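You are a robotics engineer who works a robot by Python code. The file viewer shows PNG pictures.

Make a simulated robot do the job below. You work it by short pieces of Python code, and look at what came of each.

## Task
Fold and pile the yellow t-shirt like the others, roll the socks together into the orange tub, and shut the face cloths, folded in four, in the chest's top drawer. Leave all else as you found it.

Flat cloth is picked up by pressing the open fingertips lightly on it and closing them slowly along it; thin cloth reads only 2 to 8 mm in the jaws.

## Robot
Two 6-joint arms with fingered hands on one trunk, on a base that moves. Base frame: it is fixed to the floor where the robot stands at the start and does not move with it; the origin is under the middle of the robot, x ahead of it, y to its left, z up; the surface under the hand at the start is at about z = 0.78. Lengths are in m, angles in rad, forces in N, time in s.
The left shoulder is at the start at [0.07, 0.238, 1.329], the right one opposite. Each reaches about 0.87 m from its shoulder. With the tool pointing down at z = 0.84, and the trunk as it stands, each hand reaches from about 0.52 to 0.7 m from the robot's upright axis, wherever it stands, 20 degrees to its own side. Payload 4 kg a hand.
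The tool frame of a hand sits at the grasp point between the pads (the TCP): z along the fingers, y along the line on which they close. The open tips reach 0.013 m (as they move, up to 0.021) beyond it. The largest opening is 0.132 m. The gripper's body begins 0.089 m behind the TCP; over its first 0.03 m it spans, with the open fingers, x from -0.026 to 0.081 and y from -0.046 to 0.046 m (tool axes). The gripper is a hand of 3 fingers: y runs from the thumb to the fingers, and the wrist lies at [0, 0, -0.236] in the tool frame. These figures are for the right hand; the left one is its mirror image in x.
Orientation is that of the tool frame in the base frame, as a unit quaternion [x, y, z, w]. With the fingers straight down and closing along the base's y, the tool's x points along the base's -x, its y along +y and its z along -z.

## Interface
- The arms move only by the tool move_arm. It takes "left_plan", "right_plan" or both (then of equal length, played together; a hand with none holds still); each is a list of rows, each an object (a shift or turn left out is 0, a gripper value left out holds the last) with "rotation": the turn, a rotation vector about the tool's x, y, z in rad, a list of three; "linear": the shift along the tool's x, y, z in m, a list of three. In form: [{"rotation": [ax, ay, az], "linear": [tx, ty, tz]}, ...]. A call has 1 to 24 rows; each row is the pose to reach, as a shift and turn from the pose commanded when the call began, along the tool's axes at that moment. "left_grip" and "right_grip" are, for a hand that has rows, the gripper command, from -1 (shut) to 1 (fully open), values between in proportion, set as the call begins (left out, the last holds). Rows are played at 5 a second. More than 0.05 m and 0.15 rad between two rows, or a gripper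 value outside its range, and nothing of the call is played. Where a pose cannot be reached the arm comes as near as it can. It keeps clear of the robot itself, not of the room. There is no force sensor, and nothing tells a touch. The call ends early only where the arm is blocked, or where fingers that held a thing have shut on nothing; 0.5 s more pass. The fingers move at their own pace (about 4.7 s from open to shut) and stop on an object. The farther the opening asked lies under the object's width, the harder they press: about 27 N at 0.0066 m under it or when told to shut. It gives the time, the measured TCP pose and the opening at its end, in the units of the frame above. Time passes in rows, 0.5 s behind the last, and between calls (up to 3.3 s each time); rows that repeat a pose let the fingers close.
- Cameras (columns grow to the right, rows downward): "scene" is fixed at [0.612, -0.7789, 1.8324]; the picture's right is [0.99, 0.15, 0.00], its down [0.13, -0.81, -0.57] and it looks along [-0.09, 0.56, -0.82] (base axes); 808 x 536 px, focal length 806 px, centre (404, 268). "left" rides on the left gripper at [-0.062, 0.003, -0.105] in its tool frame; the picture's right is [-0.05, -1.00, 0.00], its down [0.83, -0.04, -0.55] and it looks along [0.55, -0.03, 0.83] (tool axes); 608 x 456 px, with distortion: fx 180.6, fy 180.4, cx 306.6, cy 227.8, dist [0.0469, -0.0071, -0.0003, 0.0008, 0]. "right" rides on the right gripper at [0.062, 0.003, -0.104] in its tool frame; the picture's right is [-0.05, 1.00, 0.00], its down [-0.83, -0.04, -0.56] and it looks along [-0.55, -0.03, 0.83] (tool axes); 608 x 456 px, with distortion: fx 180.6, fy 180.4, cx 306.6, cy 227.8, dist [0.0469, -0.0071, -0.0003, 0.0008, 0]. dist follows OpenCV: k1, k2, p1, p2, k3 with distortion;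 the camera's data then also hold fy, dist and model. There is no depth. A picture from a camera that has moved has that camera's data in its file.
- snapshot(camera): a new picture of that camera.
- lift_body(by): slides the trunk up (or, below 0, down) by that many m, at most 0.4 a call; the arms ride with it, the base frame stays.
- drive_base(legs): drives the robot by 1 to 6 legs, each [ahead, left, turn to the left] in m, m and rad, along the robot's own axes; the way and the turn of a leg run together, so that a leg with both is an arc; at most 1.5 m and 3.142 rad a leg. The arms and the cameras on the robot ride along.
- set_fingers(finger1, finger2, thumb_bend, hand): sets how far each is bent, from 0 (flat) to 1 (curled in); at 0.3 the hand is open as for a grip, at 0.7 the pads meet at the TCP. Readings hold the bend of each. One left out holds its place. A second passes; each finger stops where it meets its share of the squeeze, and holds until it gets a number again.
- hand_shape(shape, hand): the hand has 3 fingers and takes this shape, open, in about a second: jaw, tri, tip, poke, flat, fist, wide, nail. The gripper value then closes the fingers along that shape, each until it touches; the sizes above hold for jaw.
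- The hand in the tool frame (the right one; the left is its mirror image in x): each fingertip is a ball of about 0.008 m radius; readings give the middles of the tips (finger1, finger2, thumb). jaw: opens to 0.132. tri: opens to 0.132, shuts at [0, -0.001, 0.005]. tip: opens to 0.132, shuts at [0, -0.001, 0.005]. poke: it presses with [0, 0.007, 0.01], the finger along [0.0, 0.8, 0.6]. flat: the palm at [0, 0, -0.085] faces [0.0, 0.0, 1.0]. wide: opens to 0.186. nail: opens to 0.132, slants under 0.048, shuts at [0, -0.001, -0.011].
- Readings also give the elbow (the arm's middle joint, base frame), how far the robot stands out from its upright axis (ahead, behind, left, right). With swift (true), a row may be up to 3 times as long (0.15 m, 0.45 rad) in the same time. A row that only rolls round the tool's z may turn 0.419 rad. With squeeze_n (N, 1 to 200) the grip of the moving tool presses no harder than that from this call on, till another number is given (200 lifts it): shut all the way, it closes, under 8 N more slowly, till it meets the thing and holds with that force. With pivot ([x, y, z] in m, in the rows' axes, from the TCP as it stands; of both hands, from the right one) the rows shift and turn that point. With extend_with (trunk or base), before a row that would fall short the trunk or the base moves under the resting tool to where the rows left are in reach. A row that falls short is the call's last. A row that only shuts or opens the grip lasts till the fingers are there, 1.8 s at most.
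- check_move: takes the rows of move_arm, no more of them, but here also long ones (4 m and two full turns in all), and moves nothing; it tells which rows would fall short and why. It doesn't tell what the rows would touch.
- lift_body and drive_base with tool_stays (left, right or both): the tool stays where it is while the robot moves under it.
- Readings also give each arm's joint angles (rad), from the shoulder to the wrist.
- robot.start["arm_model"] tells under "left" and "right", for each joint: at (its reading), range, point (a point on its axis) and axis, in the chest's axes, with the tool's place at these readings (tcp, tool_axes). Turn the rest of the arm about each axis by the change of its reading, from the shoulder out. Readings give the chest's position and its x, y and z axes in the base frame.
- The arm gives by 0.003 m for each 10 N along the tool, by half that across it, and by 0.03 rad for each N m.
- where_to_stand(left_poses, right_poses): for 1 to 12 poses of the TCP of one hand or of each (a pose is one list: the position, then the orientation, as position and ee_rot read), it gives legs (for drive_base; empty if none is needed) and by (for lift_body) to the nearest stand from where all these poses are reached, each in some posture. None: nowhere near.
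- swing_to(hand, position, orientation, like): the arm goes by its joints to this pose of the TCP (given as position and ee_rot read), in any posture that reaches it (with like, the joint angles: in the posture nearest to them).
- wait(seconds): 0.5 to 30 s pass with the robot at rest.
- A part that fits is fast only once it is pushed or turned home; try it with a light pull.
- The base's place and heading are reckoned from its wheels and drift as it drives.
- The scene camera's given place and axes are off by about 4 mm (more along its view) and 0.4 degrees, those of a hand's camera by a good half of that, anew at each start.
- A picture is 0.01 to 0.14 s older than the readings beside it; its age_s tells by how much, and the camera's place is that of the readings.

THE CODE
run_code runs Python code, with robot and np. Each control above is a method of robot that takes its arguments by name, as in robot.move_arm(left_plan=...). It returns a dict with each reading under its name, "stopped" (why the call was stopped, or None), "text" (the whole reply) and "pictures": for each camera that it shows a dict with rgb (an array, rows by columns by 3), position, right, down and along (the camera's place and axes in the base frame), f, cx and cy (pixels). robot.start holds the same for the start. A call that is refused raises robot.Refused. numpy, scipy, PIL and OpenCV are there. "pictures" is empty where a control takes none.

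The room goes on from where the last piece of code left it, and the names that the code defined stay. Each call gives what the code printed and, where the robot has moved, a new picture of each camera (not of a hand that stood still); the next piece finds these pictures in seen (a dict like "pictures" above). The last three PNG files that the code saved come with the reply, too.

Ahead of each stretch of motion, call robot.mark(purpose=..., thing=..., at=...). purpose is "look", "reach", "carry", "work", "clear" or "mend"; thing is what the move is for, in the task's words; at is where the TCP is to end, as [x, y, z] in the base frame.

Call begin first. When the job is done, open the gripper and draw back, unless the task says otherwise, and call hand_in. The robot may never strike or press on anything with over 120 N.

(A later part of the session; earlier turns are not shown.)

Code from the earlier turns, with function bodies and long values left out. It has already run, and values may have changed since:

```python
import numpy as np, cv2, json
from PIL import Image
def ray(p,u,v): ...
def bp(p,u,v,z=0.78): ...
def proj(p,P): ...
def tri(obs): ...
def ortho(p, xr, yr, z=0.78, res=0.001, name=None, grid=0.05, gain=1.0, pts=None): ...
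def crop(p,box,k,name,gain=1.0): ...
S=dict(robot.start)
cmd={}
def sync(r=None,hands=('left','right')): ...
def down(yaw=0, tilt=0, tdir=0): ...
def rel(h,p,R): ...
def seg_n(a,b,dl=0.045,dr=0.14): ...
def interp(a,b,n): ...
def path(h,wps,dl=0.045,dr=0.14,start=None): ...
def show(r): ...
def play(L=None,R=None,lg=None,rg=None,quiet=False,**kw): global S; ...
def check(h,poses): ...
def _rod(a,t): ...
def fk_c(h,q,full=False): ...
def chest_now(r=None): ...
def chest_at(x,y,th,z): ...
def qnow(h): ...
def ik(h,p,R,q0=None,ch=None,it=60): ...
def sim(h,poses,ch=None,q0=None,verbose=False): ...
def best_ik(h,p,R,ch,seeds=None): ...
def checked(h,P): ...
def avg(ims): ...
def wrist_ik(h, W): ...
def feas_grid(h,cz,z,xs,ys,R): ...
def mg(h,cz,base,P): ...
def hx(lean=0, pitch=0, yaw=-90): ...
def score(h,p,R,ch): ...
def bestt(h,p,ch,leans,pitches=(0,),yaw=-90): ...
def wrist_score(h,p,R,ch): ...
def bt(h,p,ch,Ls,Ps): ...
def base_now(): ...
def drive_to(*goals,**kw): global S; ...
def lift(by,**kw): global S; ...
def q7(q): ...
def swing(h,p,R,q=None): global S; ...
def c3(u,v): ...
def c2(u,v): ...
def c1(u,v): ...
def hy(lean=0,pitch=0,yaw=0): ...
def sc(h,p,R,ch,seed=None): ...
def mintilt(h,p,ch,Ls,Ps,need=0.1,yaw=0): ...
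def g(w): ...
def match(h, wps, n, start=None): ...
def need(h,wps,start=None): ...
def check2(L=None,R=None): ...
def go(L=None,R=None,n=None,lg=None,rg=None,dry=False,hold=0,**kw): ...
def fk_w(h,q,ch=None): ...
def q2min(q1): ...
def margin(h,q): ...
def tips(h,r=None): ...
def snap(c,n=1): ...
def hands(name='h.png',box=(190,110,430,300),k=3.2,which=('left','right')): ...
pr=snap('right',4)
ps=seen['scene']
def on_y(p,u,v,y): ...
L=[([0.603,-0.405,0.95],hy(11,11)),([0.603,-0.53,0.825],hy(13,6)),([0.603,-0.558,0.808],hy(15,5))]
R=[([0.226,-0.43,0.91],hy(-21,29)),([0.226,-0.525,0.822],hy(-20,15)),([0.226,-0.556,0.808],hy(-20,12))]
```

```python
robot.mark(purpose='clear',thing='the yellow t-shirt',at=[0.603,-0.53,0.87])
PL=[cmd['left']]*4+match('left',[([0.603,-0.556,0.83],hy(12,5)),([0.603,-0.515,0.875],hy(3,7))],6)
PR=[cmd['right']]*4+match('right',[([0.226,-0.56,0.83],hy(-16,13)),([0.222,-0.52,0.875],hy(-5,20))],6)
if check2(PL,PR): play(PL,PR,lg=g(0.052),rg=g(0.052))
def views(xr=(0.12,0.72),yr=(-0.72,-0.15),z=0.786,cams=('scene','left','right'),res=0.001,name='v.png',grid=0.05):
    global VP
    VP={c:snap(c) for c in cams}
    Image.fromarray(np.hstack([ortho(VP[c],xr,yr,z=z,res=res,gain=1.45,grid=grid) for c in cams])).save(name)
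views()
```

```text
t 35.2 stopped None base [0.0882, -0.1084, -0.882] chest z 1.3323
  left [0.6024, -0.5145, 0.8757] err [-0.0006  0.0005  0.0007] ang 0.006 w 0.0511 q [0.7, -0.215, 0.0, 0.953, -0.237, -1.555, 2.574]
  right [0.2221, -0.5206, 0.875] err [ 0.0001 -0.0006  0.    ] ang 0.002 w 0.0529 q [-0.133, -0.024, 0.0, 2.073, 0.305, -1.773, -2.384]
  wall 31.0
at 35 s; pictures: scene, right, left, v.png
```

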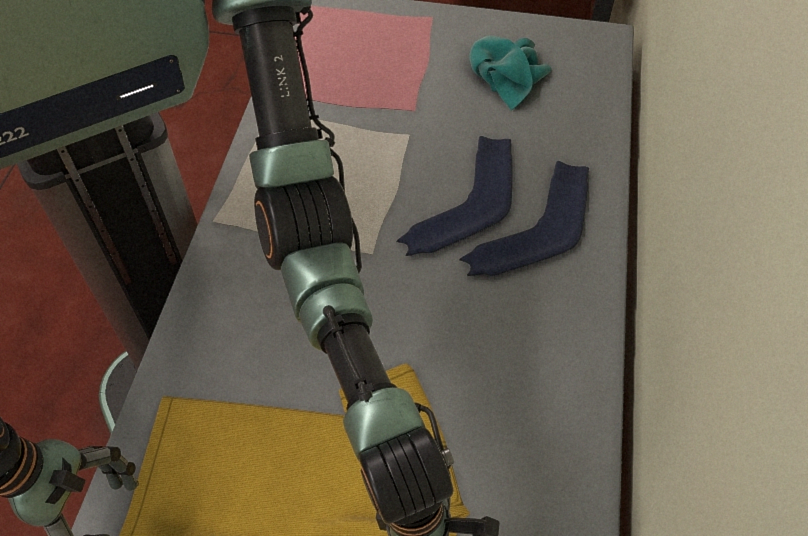

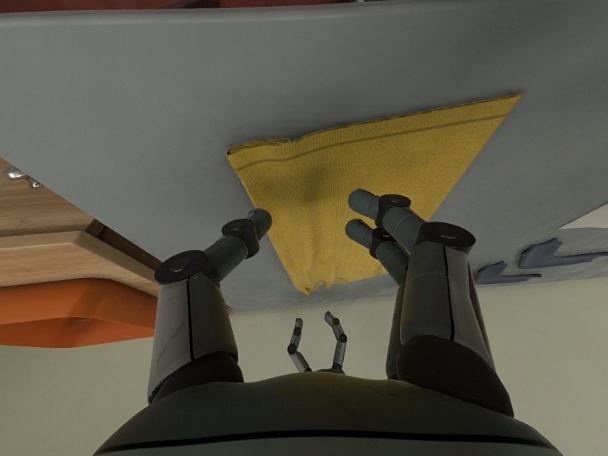

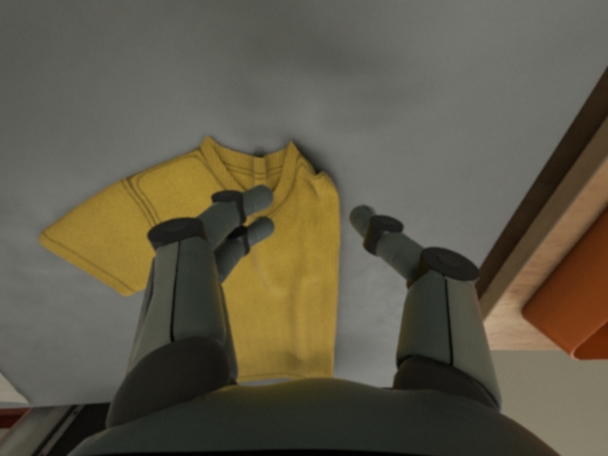

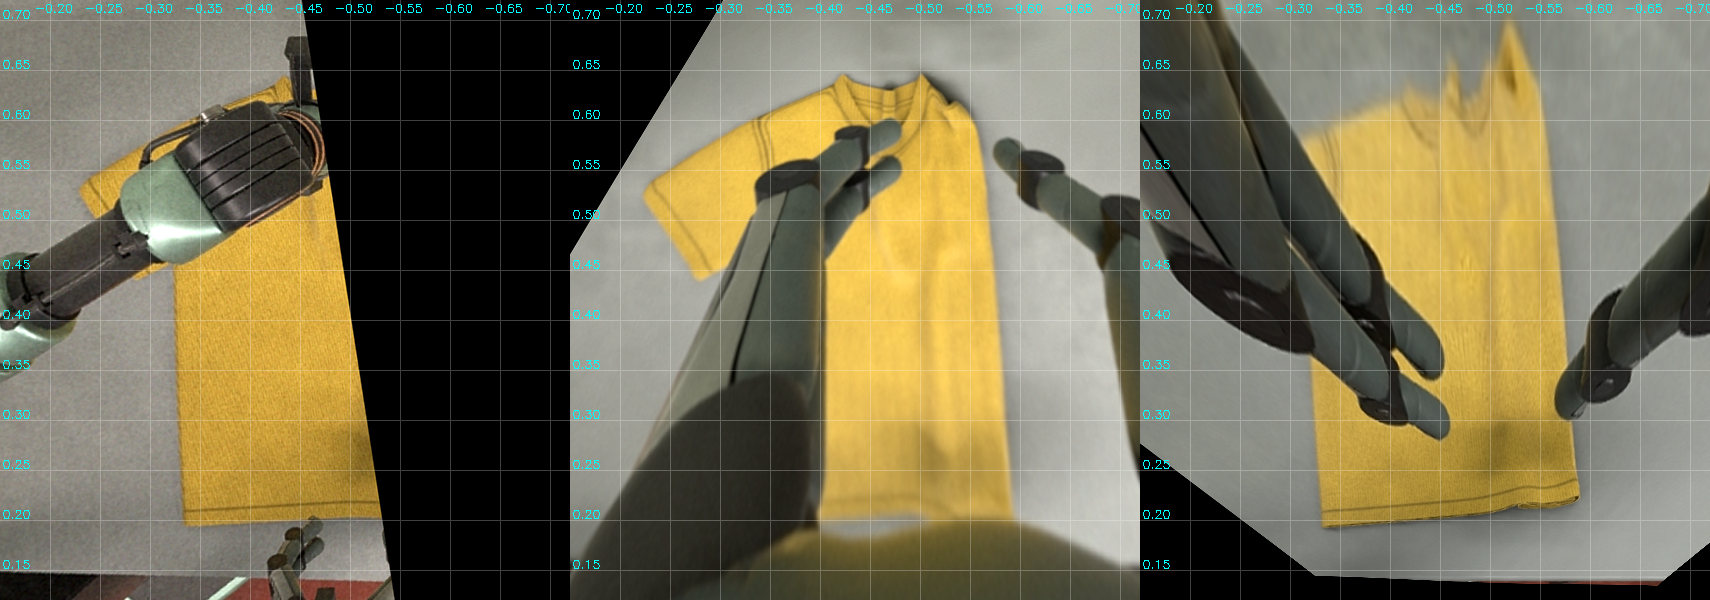

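```python
b=base_now()
for th in (-50.5,-54):
 for y0 in np.arange(-0.04,0.05,0.015):
    ch=chest_at(0.088,y0,np.radians(th),1.3323)
    print(th,round(y0,3),'gL',max((min(sc('left',[0.595,y,0.797],hy(1,pi),ch) for y in (-0.394,-0.42)),pi) for pi in (0,4,8)),
      'gR',[(min(sc('right',[0.218,y,0.797],hy(-2.5,pi),ch) for y in (-0.409,-0.435)),pi) for pi in (10,15)],
      'top',mintilt('left',[0.595,-0.585,0.98],ch,range(10,71,10),range(-20,41,10),0.05),mintilt('right',[0.218,-0.56,0.925],ch,range(-20,21,10),range(0,41,10),0.05))
```

```text
-50.5 -0.04 gL (0.13, 0) gR [(-0.09, 10), (-0.03, 15)] top (0.05, 20, 10) (0.15, 10, 10)
-50.5 -0.025 gL (0.1, 4) gR [(-0.04, 10), (0.02, 15)] top (0.12, 30, 0) (0.06, 0, 10)
-50.5 -0.01 gL (0.07, 8) gR [(0.0, 10), (0.06, 15)] top (0.06, 30, 10) (0.07, 0, 10)
-50.5 0.005 gL (-0.12, 8) gR [(0.04, 10), (0.1, 15)] top (0.05, 30, 10) (0.09, 0, 10)
-50.5 0.02 gL (-0.23, 8) gR [(0.08, 10), (0.14, 15)] top (0.07, 40, 10) (0.11, 0, 10)
-50.5 0.035 gL (-0.35, 8) gR [(0.12, 10), (0.17, 15)] top (0.06, 50, 0) (0.13, 0, 10)
-54 -0.04 gL (0.17, 0) gR [(-0.16, 10), (-0.11, 15)] top (0.18, 20, 0) (0.05, 10, 10)
-54 -0.025 gL (0.18, 0) gR [(-0.12, 10), (-0.06, 15)] top (0.1, 20, 10) (0.05, 0, 10)
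-54 -0.01 gL (0.14, 4) gR [(-0.07, 10), (-0.02, 15)] top (0.05, 20, 10) (0.07, 0, 10)
-54 0.005 gL (0.09, 8) gR [(-0.03, 10), (0.02, 15)] top (0.07, 30, 0) (0.09, 0, 10)
-54 0.02 gL (-0.09, 8) gR [(0.01, 10), (0.06, 15)] top (0.08, 30, 10) (0.11, 0, 10)
-54 0.035 gL (-0.22, 8) gR [(0.04, 10), (0.09, 15)] top (0.12, 40, 10) (0.05, 0, 0)
at 35 s; pictures: none, as the robot has not moved
```

```python
robot.mark(purpose='reach',thing='the yellow t-shirt (left fold line)',at=[0.596,-0.394,0.797])
drive_to((0.089,-0.012,-50.5))
views(yr=(-0.65,-0.18),cams=('left','right'),res=0.0007,grid=0.02)
```

```text
legs [[-0.074  0.062  0.001]]
t 37.0 stopped None base [0.0922, -0.0165, -0.887] chest z 1.3323
  left [0.6049, -0.4177, 0.8755] err [0. 0. 0.] ang 0.000 w 0.0511 q [0.7, -0.215, 0.0, 0.951, -0.237, -1.553, 2.574]
  right [0.2248, -0.4246, 0.8747] err [0. 0. 0.] ang 0.000 w 0.0529 q [-0.129, -0.023, 0.0, 2.072, 0.307, -1.773, -2.384]
at 37 s; pictures: scene, right, left, v.png
```

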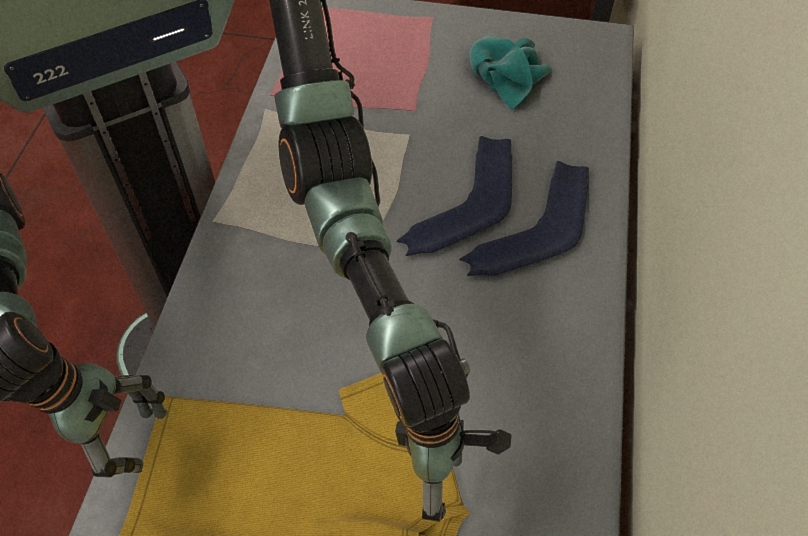

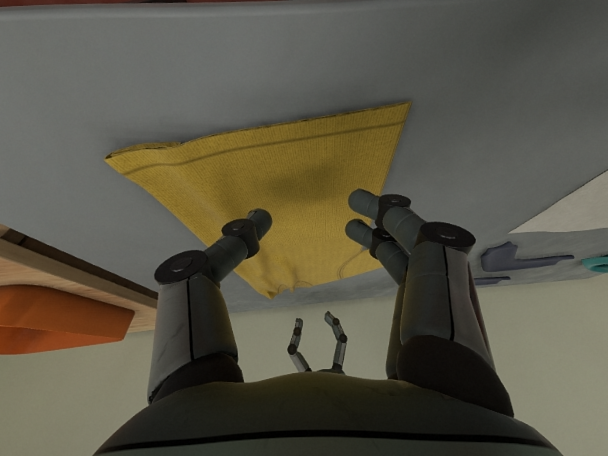

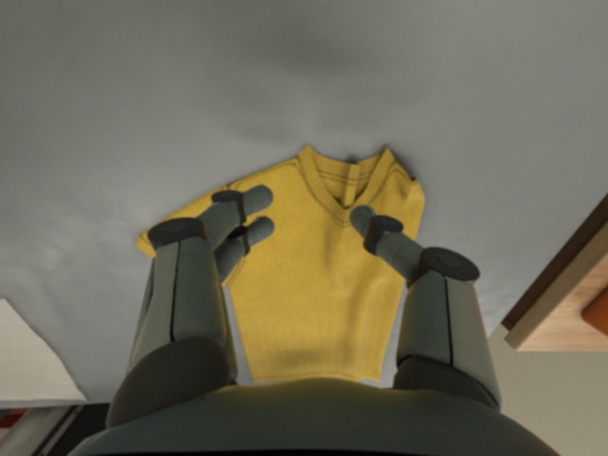

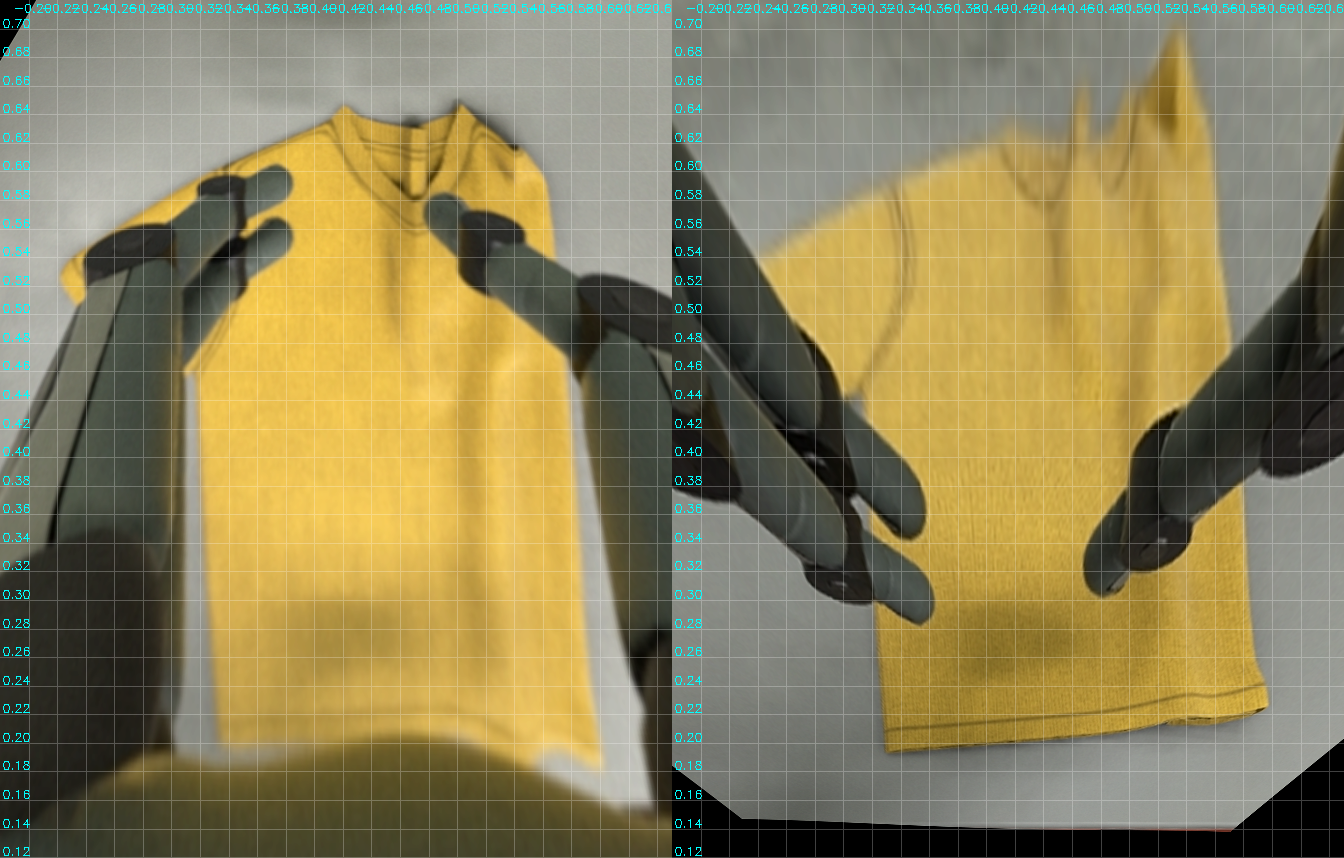

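```python
RL=hy(0.5,6); RR=hy(-2.7,15)
go(L=[([0.598,-0.389,0.825],RL),([0.598,-0.389,0.7945],RL)],R=[([0.222,-0.406,0.825],RR),([0.222,-0.406,0.7952],RR)],n=6)
print(tips('left'),tips('right'))
robot.mark(purpose='work',thing='the yellow t-shirt (fold the left side under)',at=[0.598,-0.385,0.81])
PL=match('left',[([0.598,-0.413,0.7945],RL)],8); PR=match('right',[([0.222,-0.43,0.7952],RR)],8)
if check2(PL,PR): play(PL+PL[-1:],PR+PR[-1:],lg=-1,rg=-1)
print(S['left_fingertips'],S['right_fingertips'])
hands()
```

```text
t 38.6 stopped None base [0.0922, -0.0167, -0.887] chest z 1.3324
  left [0.598, -0.3883, 0.7965] err [0.     0.0007 0.002 ] ang 0.003 w 0.0514 q [0.654, -0.182, 0.0, 0.784, -0.227, -1.384, 2.594]
  right [0.2217, -0.4057, 0.7968] err [-0.0003  0.0003  0.0016] ang 0.009 w 0.0529 q [-0.204, -0.141, 0.0, 1.902, 0.099, -1.566, -2.485]
  wall 5.9
[[ 0.6114 -0.3545  0.7917]
 [ 0.5866 -0.3553  0.7903]
 [ 0.5981 -0.4234  0.792 ]] [[ 0.211  -0.3717  0.7903]
 [ 0.2345 -0.372   0.7963]
 [ 0.2232 -0.44    0.7916]]
t 40.9 stopped None base [0.0922, -0.0167, -0.887] chest z 1.3324
  left [0.5987, -0.4133, 0.7976] err [ 0.0007 -0.0003  0.0031] ang 0.006 w 0.0 q [0.801, -0.194, 0.0, 0.524, -0.223, -1.274, 2.646]
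  right [0.2216, -0.4289, 0.7974] err [-0.0004  0.0011  0.0022] ang 0.005 w 0.0037 q [-0.143, -0.073, 0.0, 1.852, 0.164, -1.58, -2.456]
  wall 31.1
[[-0.012, 0.0089, 0.0076], [0.0119, 0.0143, 0.0061], [0.0003, -0.0077, 0.0054]] [[0.012, 0.0158, 0.0042], [-0.0129, 0.0086, 0.006], [-0.0008, -0.0079, 0.0044]]
at 41 s; pictures: scene, right, left, h.png
```

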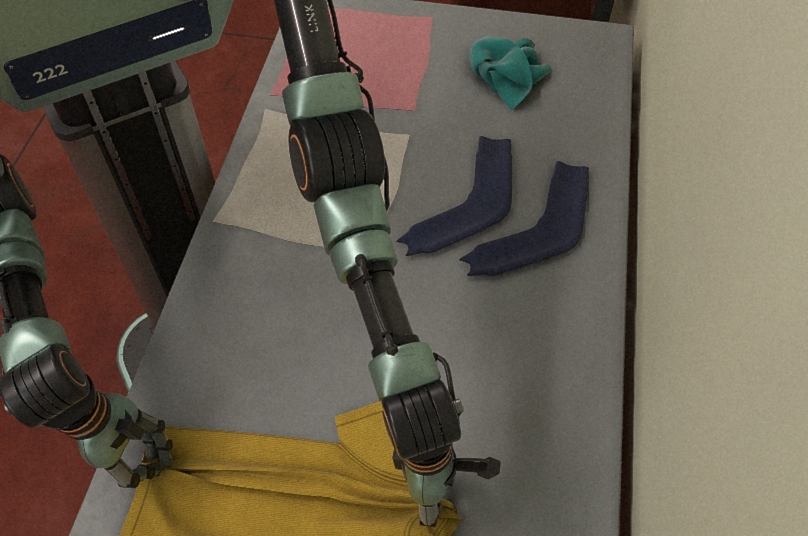

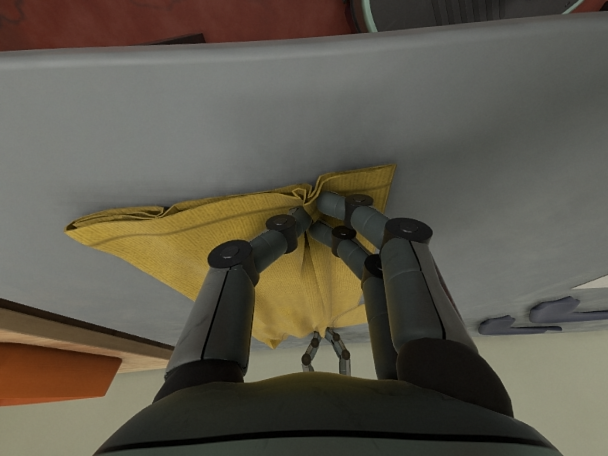

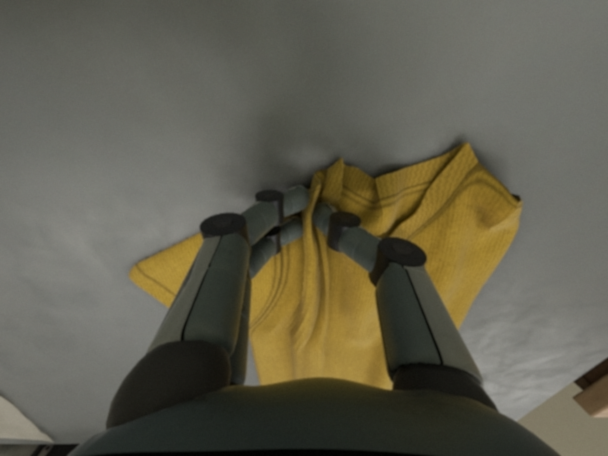

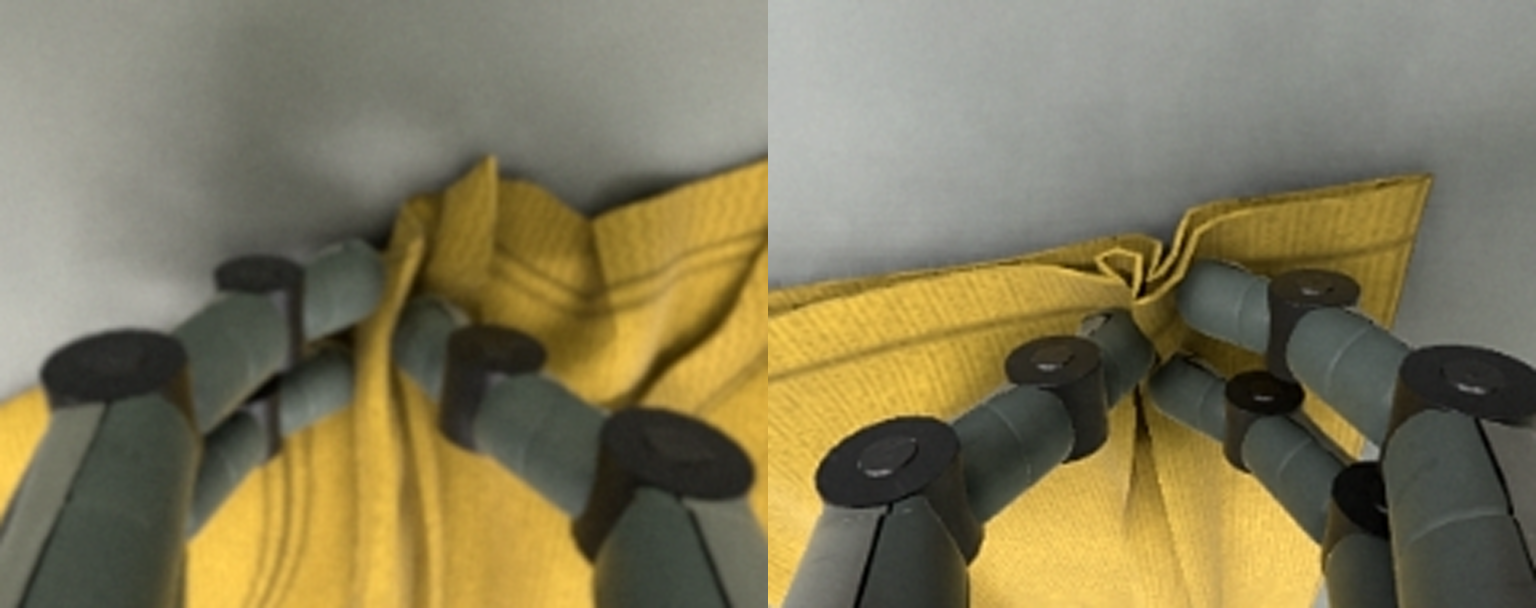

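```python
go(L=[([0.598,-0.445,0.845],hy(7,7))],R=[([0.222,-0.455,0.836],hy(-2,14))],n=4)
print(S['left_fingertips'],S['right_fingertips'])
hands()
```

```text
t 43.3 stopped None base [0.0922, -0.0167, -0.887] chest z 1.3322
  left [0.5977, -0.4453, 0.8449] err [-0.0003 -0.0003 -0.0001] ang 0.004 w 0.0 q [0.737, -0.222, 0.0, 0.785, -0.204, -1.367, 2.604]
  right [0.2219, -0.4555, 0.8359] err [-0.0001 -0.0005 -0.0001] ang 0.006 w 0.0 q [-0.068, -0.038, 0.0, 1.909, 0.171, -1.709, -2.423]
  wall 16.9
[[-0.0115, 0.0089, 0.0073], [0.0121, 0.0109, 0.0053], [-0.0006, -0.0067, 0.0051]] [[0.0122, 0.0087, 0.0044], [-0.012, 0.0062, 0.0057], [-0.0003, -0.0044, 0.004]]
at 43 s; pictures: scene, right, left, h.png
```

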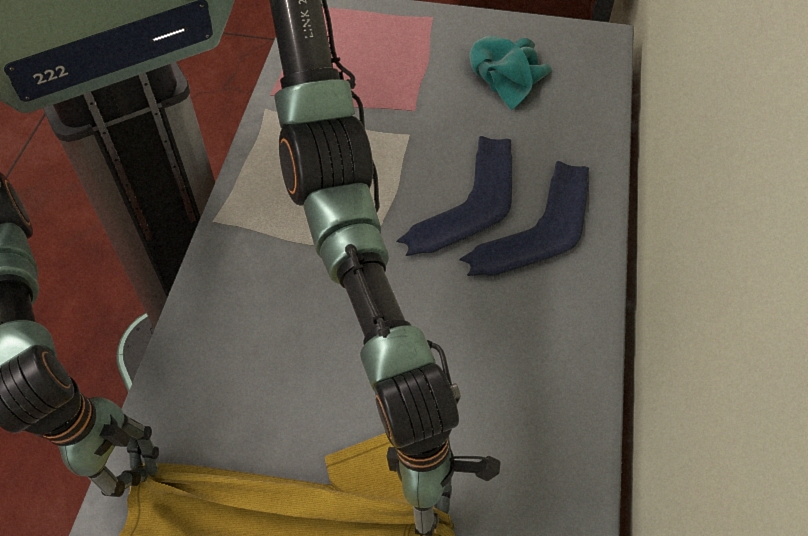

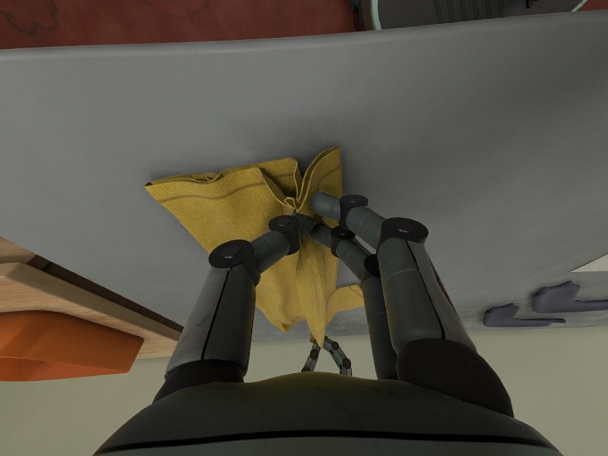

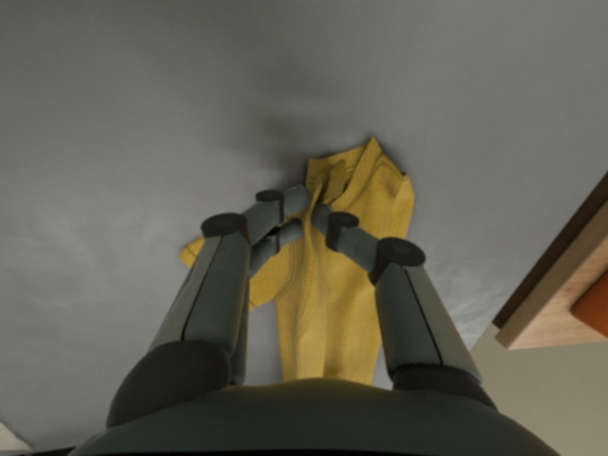

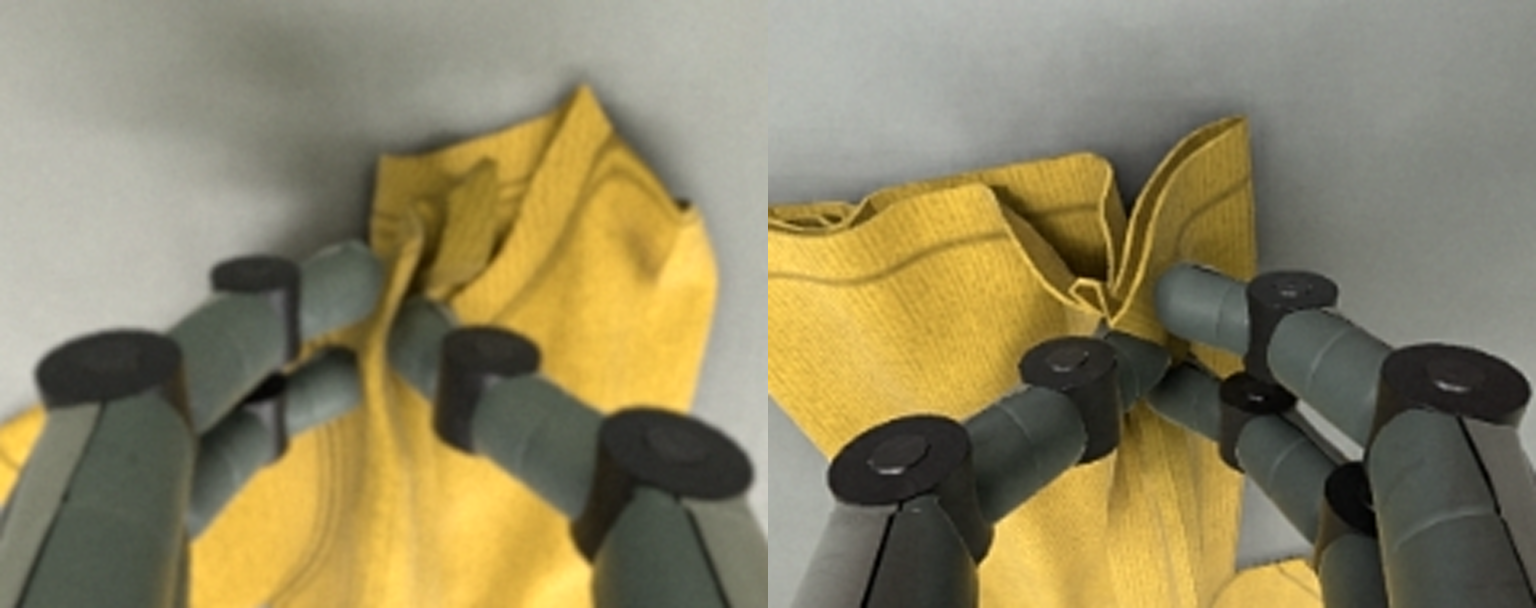

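```python
go(L=[([0.598,-0.575,0.98],hy(31,10))],R=[([0.222,-0.545,0.915],hy(0,12))],n=8)
hands()
```

```text
t 45.6 stopped None base [0.0922, -0.0167, -0.887] chest z 1.3323
  left [0.5977, -0.5757, 0.9803] err [-0.0003 -0.0007  0.0003] ang 0.004 w 0.0 q [0.874, -0.283, 0.0, 0.848, -0.059, -1.182, 2.576]
  right [0.2217, -0.5451, 0.9154] err [-0.0003 -0.0001  0.0004] ang 0.006 w 0.0 q [0.208, 0.141, 0.0, 1.848, 0.321, -1.908, -2.337]
  wall 32.7
at 46 s; pictures: scene, right, left, h.png
```

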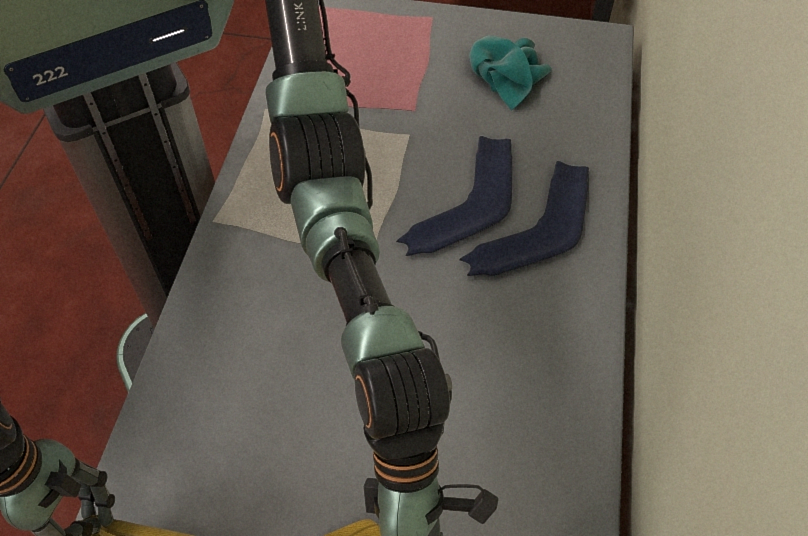

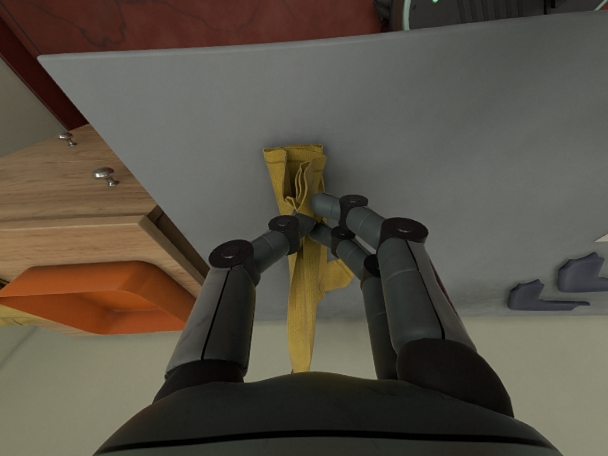

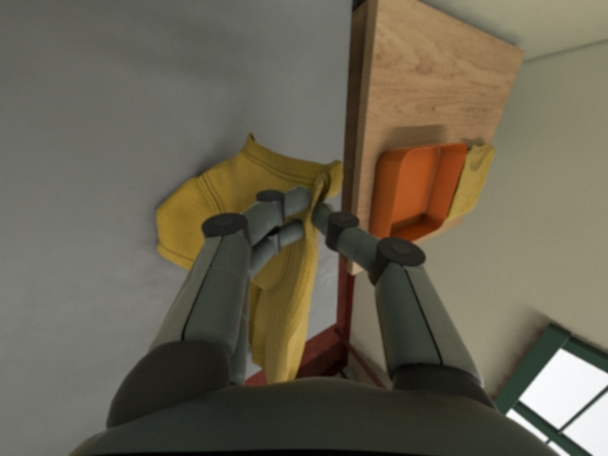

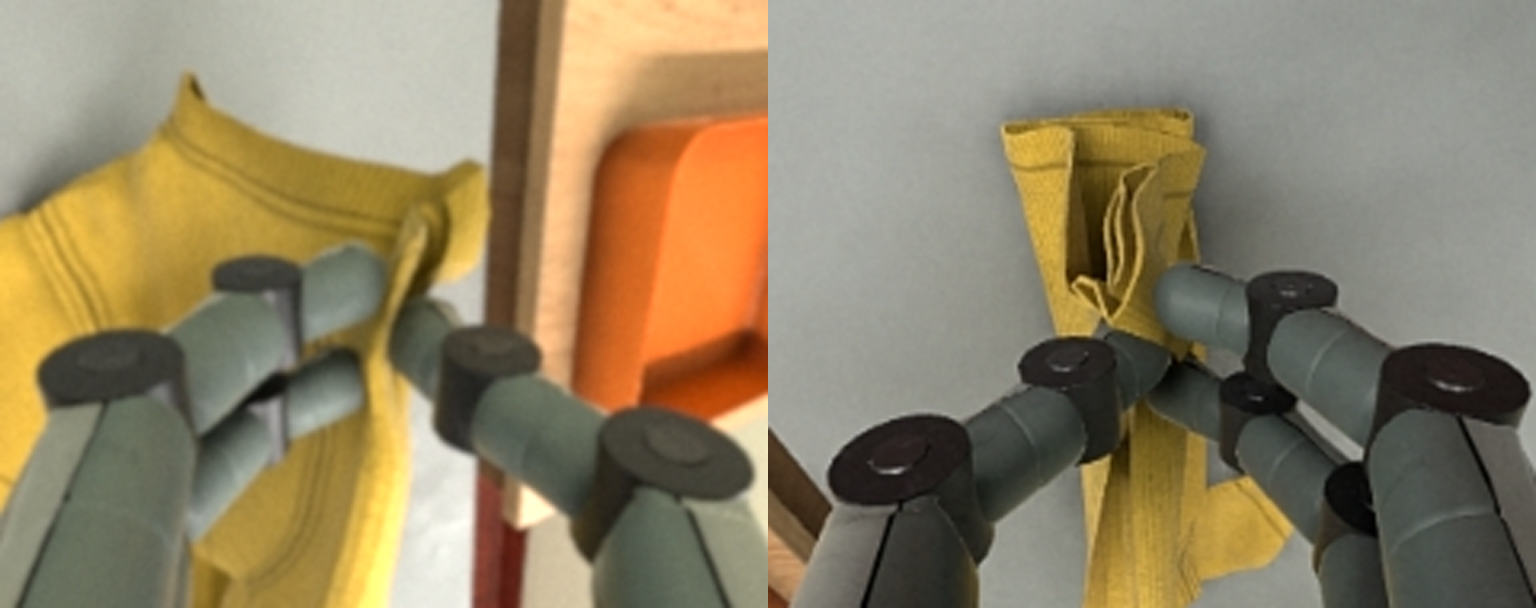

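```python
L=[([0.598,-0.57,0.945],hy(31,10)),([0.598,-0.44,0.832],hy(27,7)),([0.598,-0.400,0.812],hy(25,5))]
R=[([0.222,-0.542,0.892],hy(0,12)),([0.222,-0.455,0.822],hy(-2,14)),([0.222,-0.426,0.809],hy(-2,15))]
go(L=L,R=R,n=14)
hands()
```

```text
t 49.8 stopped None base [0.0922, -0.0167, -0.887] chest z 1.3323
  left [0.598, -0.4001, 0.8125] err [ 0.     -0.0001  0.0005] ang 0.004 w 0.0 q [0.365, -0.098, 0.0, 1.241, 0.119, -1.21, 2.426]
  right [0.2222, -0.4257, 0.8095] err [0.0002 0.0003 0.0005] ang 0.007 w 0.0 q [-0.159, -0.103, 0.0, 1.908, 0.12, -1.607, -2.463]
  wall 44.8
at 50 s; pictures: scene, right, left, h.png
```

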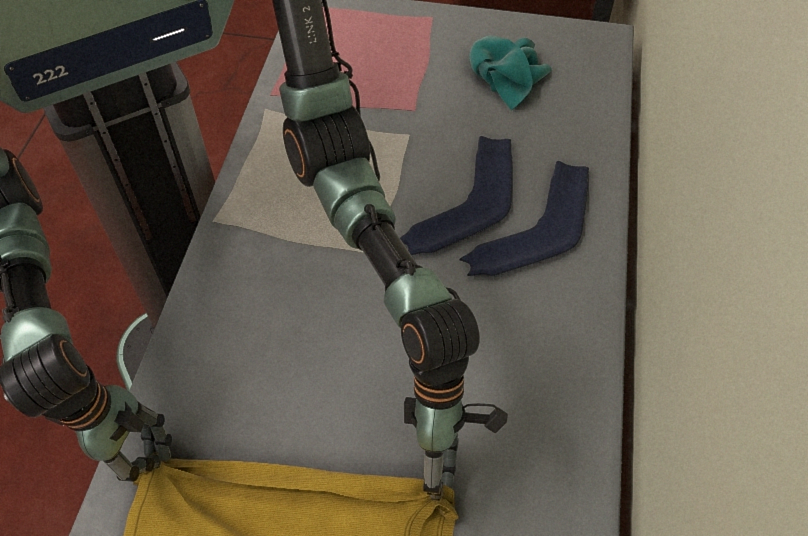

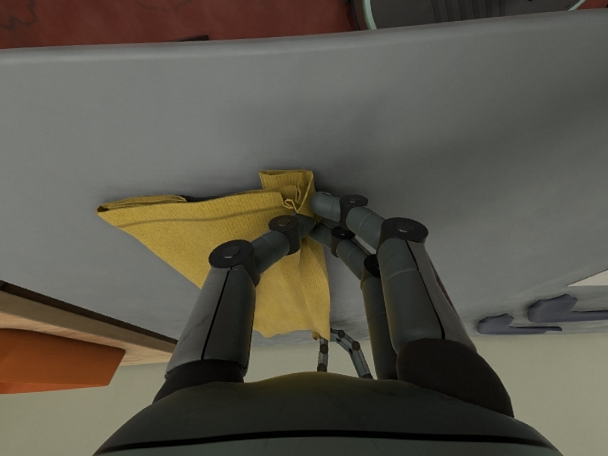

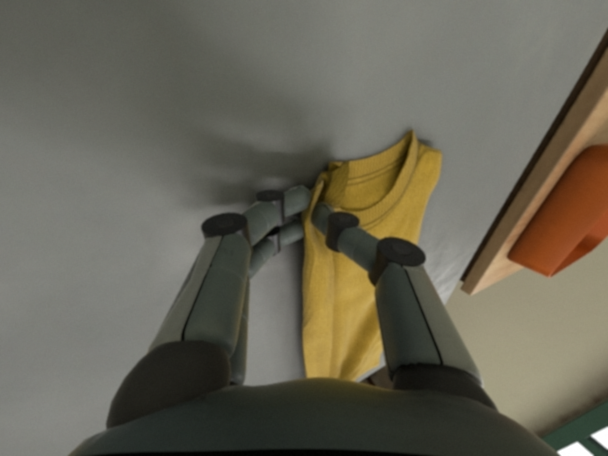

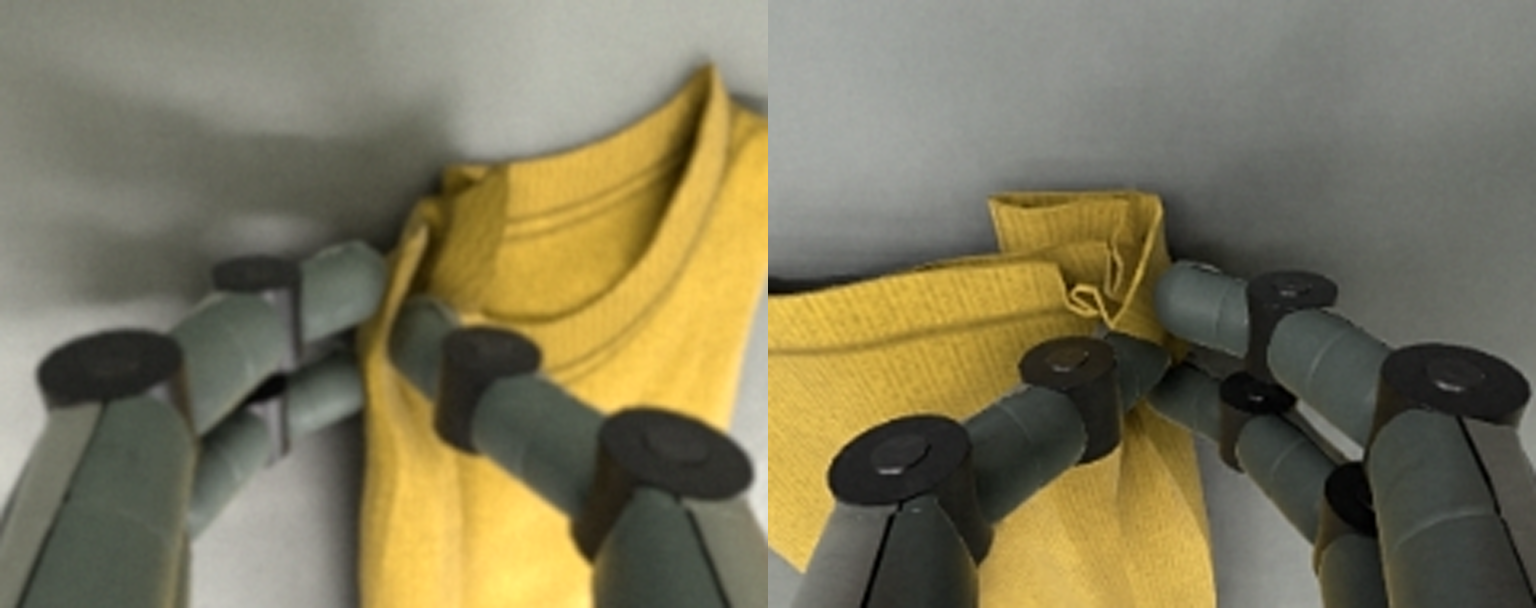

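```python
robot.mark(purpose='clear',thing='the yellow t-shirt',at=[0.59,-0.385,0.89])
PL=match('left',[([0.598,-0.388,0.817],hy(25,5))],4); PL+=match('left',[([0.598,-0.38,0.84],hy(20,5)),([0.585,-0.385,0.89],hy(8,10))],6,start=PL[-1])
PR=match('right',[([0.222,-0.414,0.814],hy(-2,16))],4); PR+=match('right',[([0.222,-0.412,0.84],hy(-3,18)),([0.235,-0.44,0.89],hy(-5,20))],6,start=PR[-1])
if check2(PL,PR): play(PL,PR,lg=g(0.06),rg=g(0.06))
views(yr=(-0.68,-0.3),cams=('scene','left','right'),res=0.0007,z=0.79)
```

```text
left hand would fall short: row 9, 10 (row 9: the arm would meet the robot's body; short by 0.007 m and 0.035 rad; the last pose is in reach with the trunk moved by 0.1 m; with extend_with the robot looks for a place from which the rows are in reach)
left fingertips at the last pose, as now bent (base frame): [[0.598, -0.377, 0.884], [0.574, -0.375, 0.882], [0.585, -0.393, 0.886]]
right fingertips at the last pose, as now bent (base frame): [[0.225, -0.43, 0.883], [0.248, -0.433, 0.889], [0.237, -0.443, 0.886]]
at 50 s; pictures: scene, v.png
```

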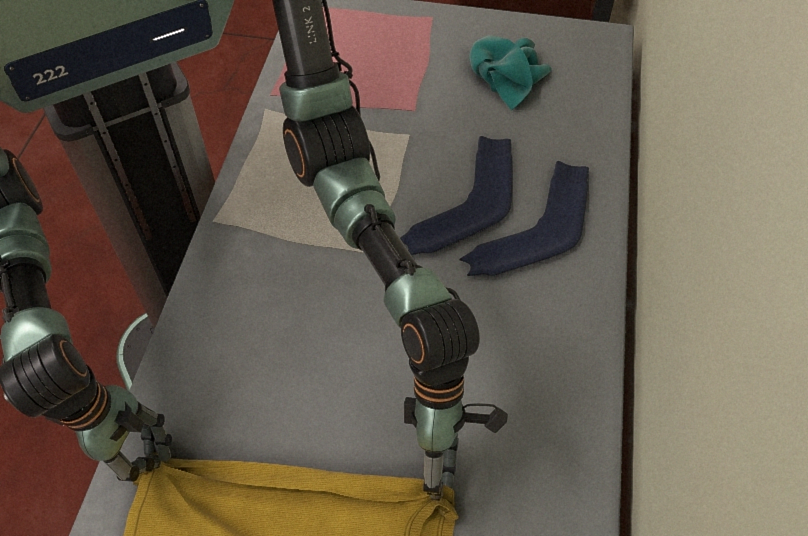

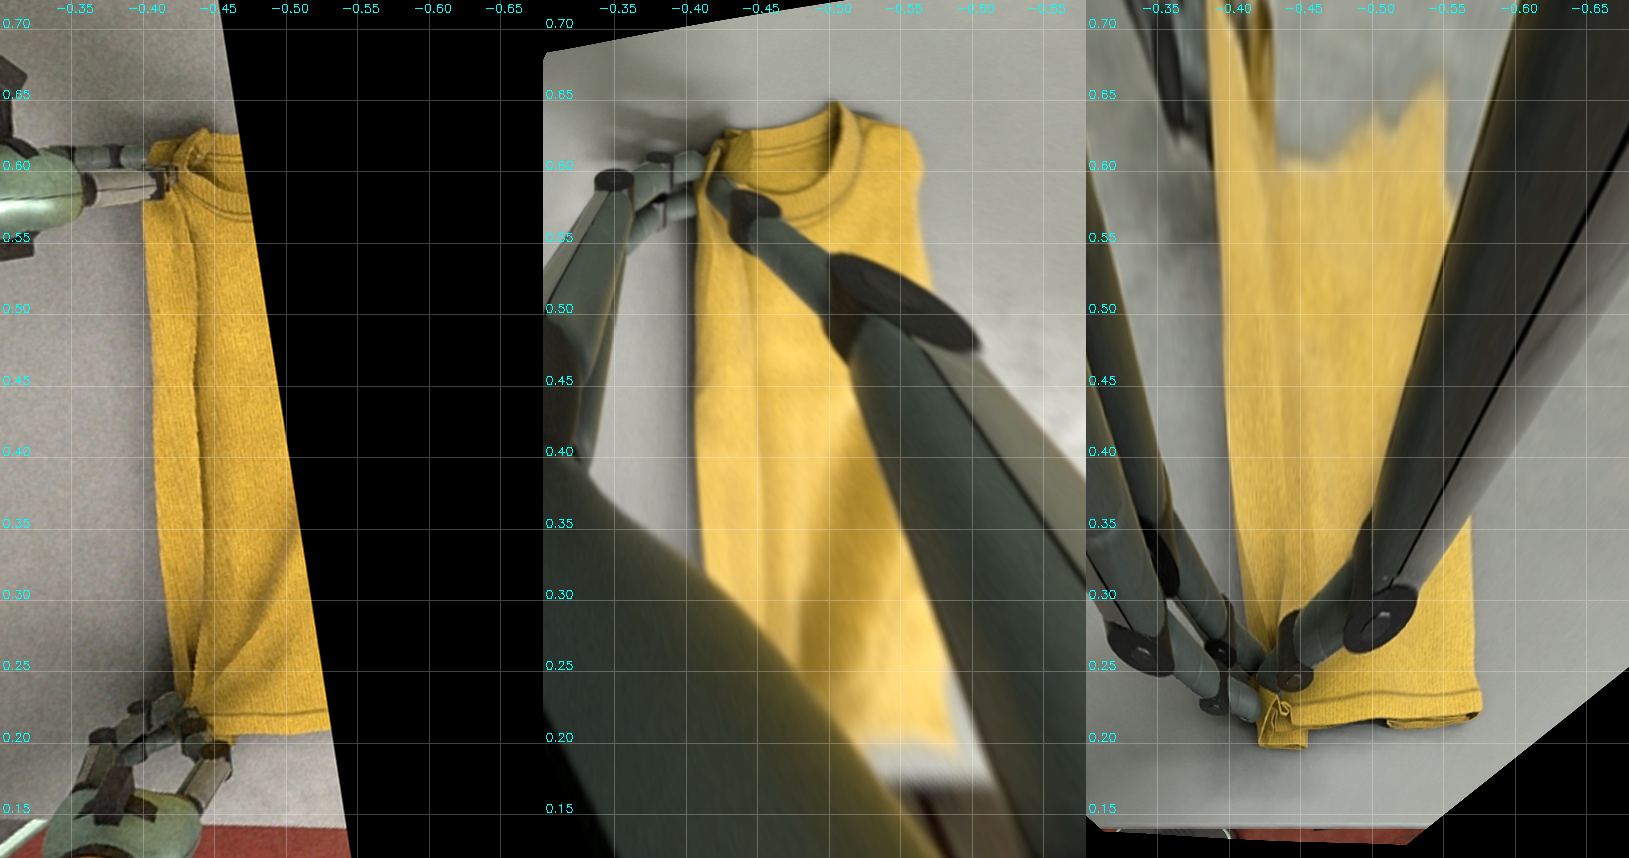

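```python
PL=match('left',[([0.598,-0.388,0.817],hy(25,5))],4); PL+=match('left',[([0.598,-0.38,0.84],hy(20,5)),([0.603,-0.37,0.89],hy(12,5))],6,start=PL[-1])
if check2(PL,PR): play(PL,PR,lg=g(0.06),rg=g(0.06))
views(yr=(-0.68,-0.3),cams=('scene','left','right'),res=0.0007,z=0.79)
```

```text
t 52.4 stopped None base [0.0922, -0.0167, -0.887] chest z 1.3322
  left [0.6031, -0.3695, 0.89] err [0.0001 0.0005 0.    ] ang 0.004 w 0.0607 q [0.449, -0.133, 0.0, 1.414, -0.059, -1.641, 2.477]
  right [0.2353, -0.4401, 0.89] err [ 0.0003 -0.0001  0.    ] ang 0.007 w 0.0599 q [-0.059, -0.014, 0.0, 2.053, 0.318, -1.819, -2.358]
  wall 16.1
at 52 s; pictures: scene, right, left, v.png
```

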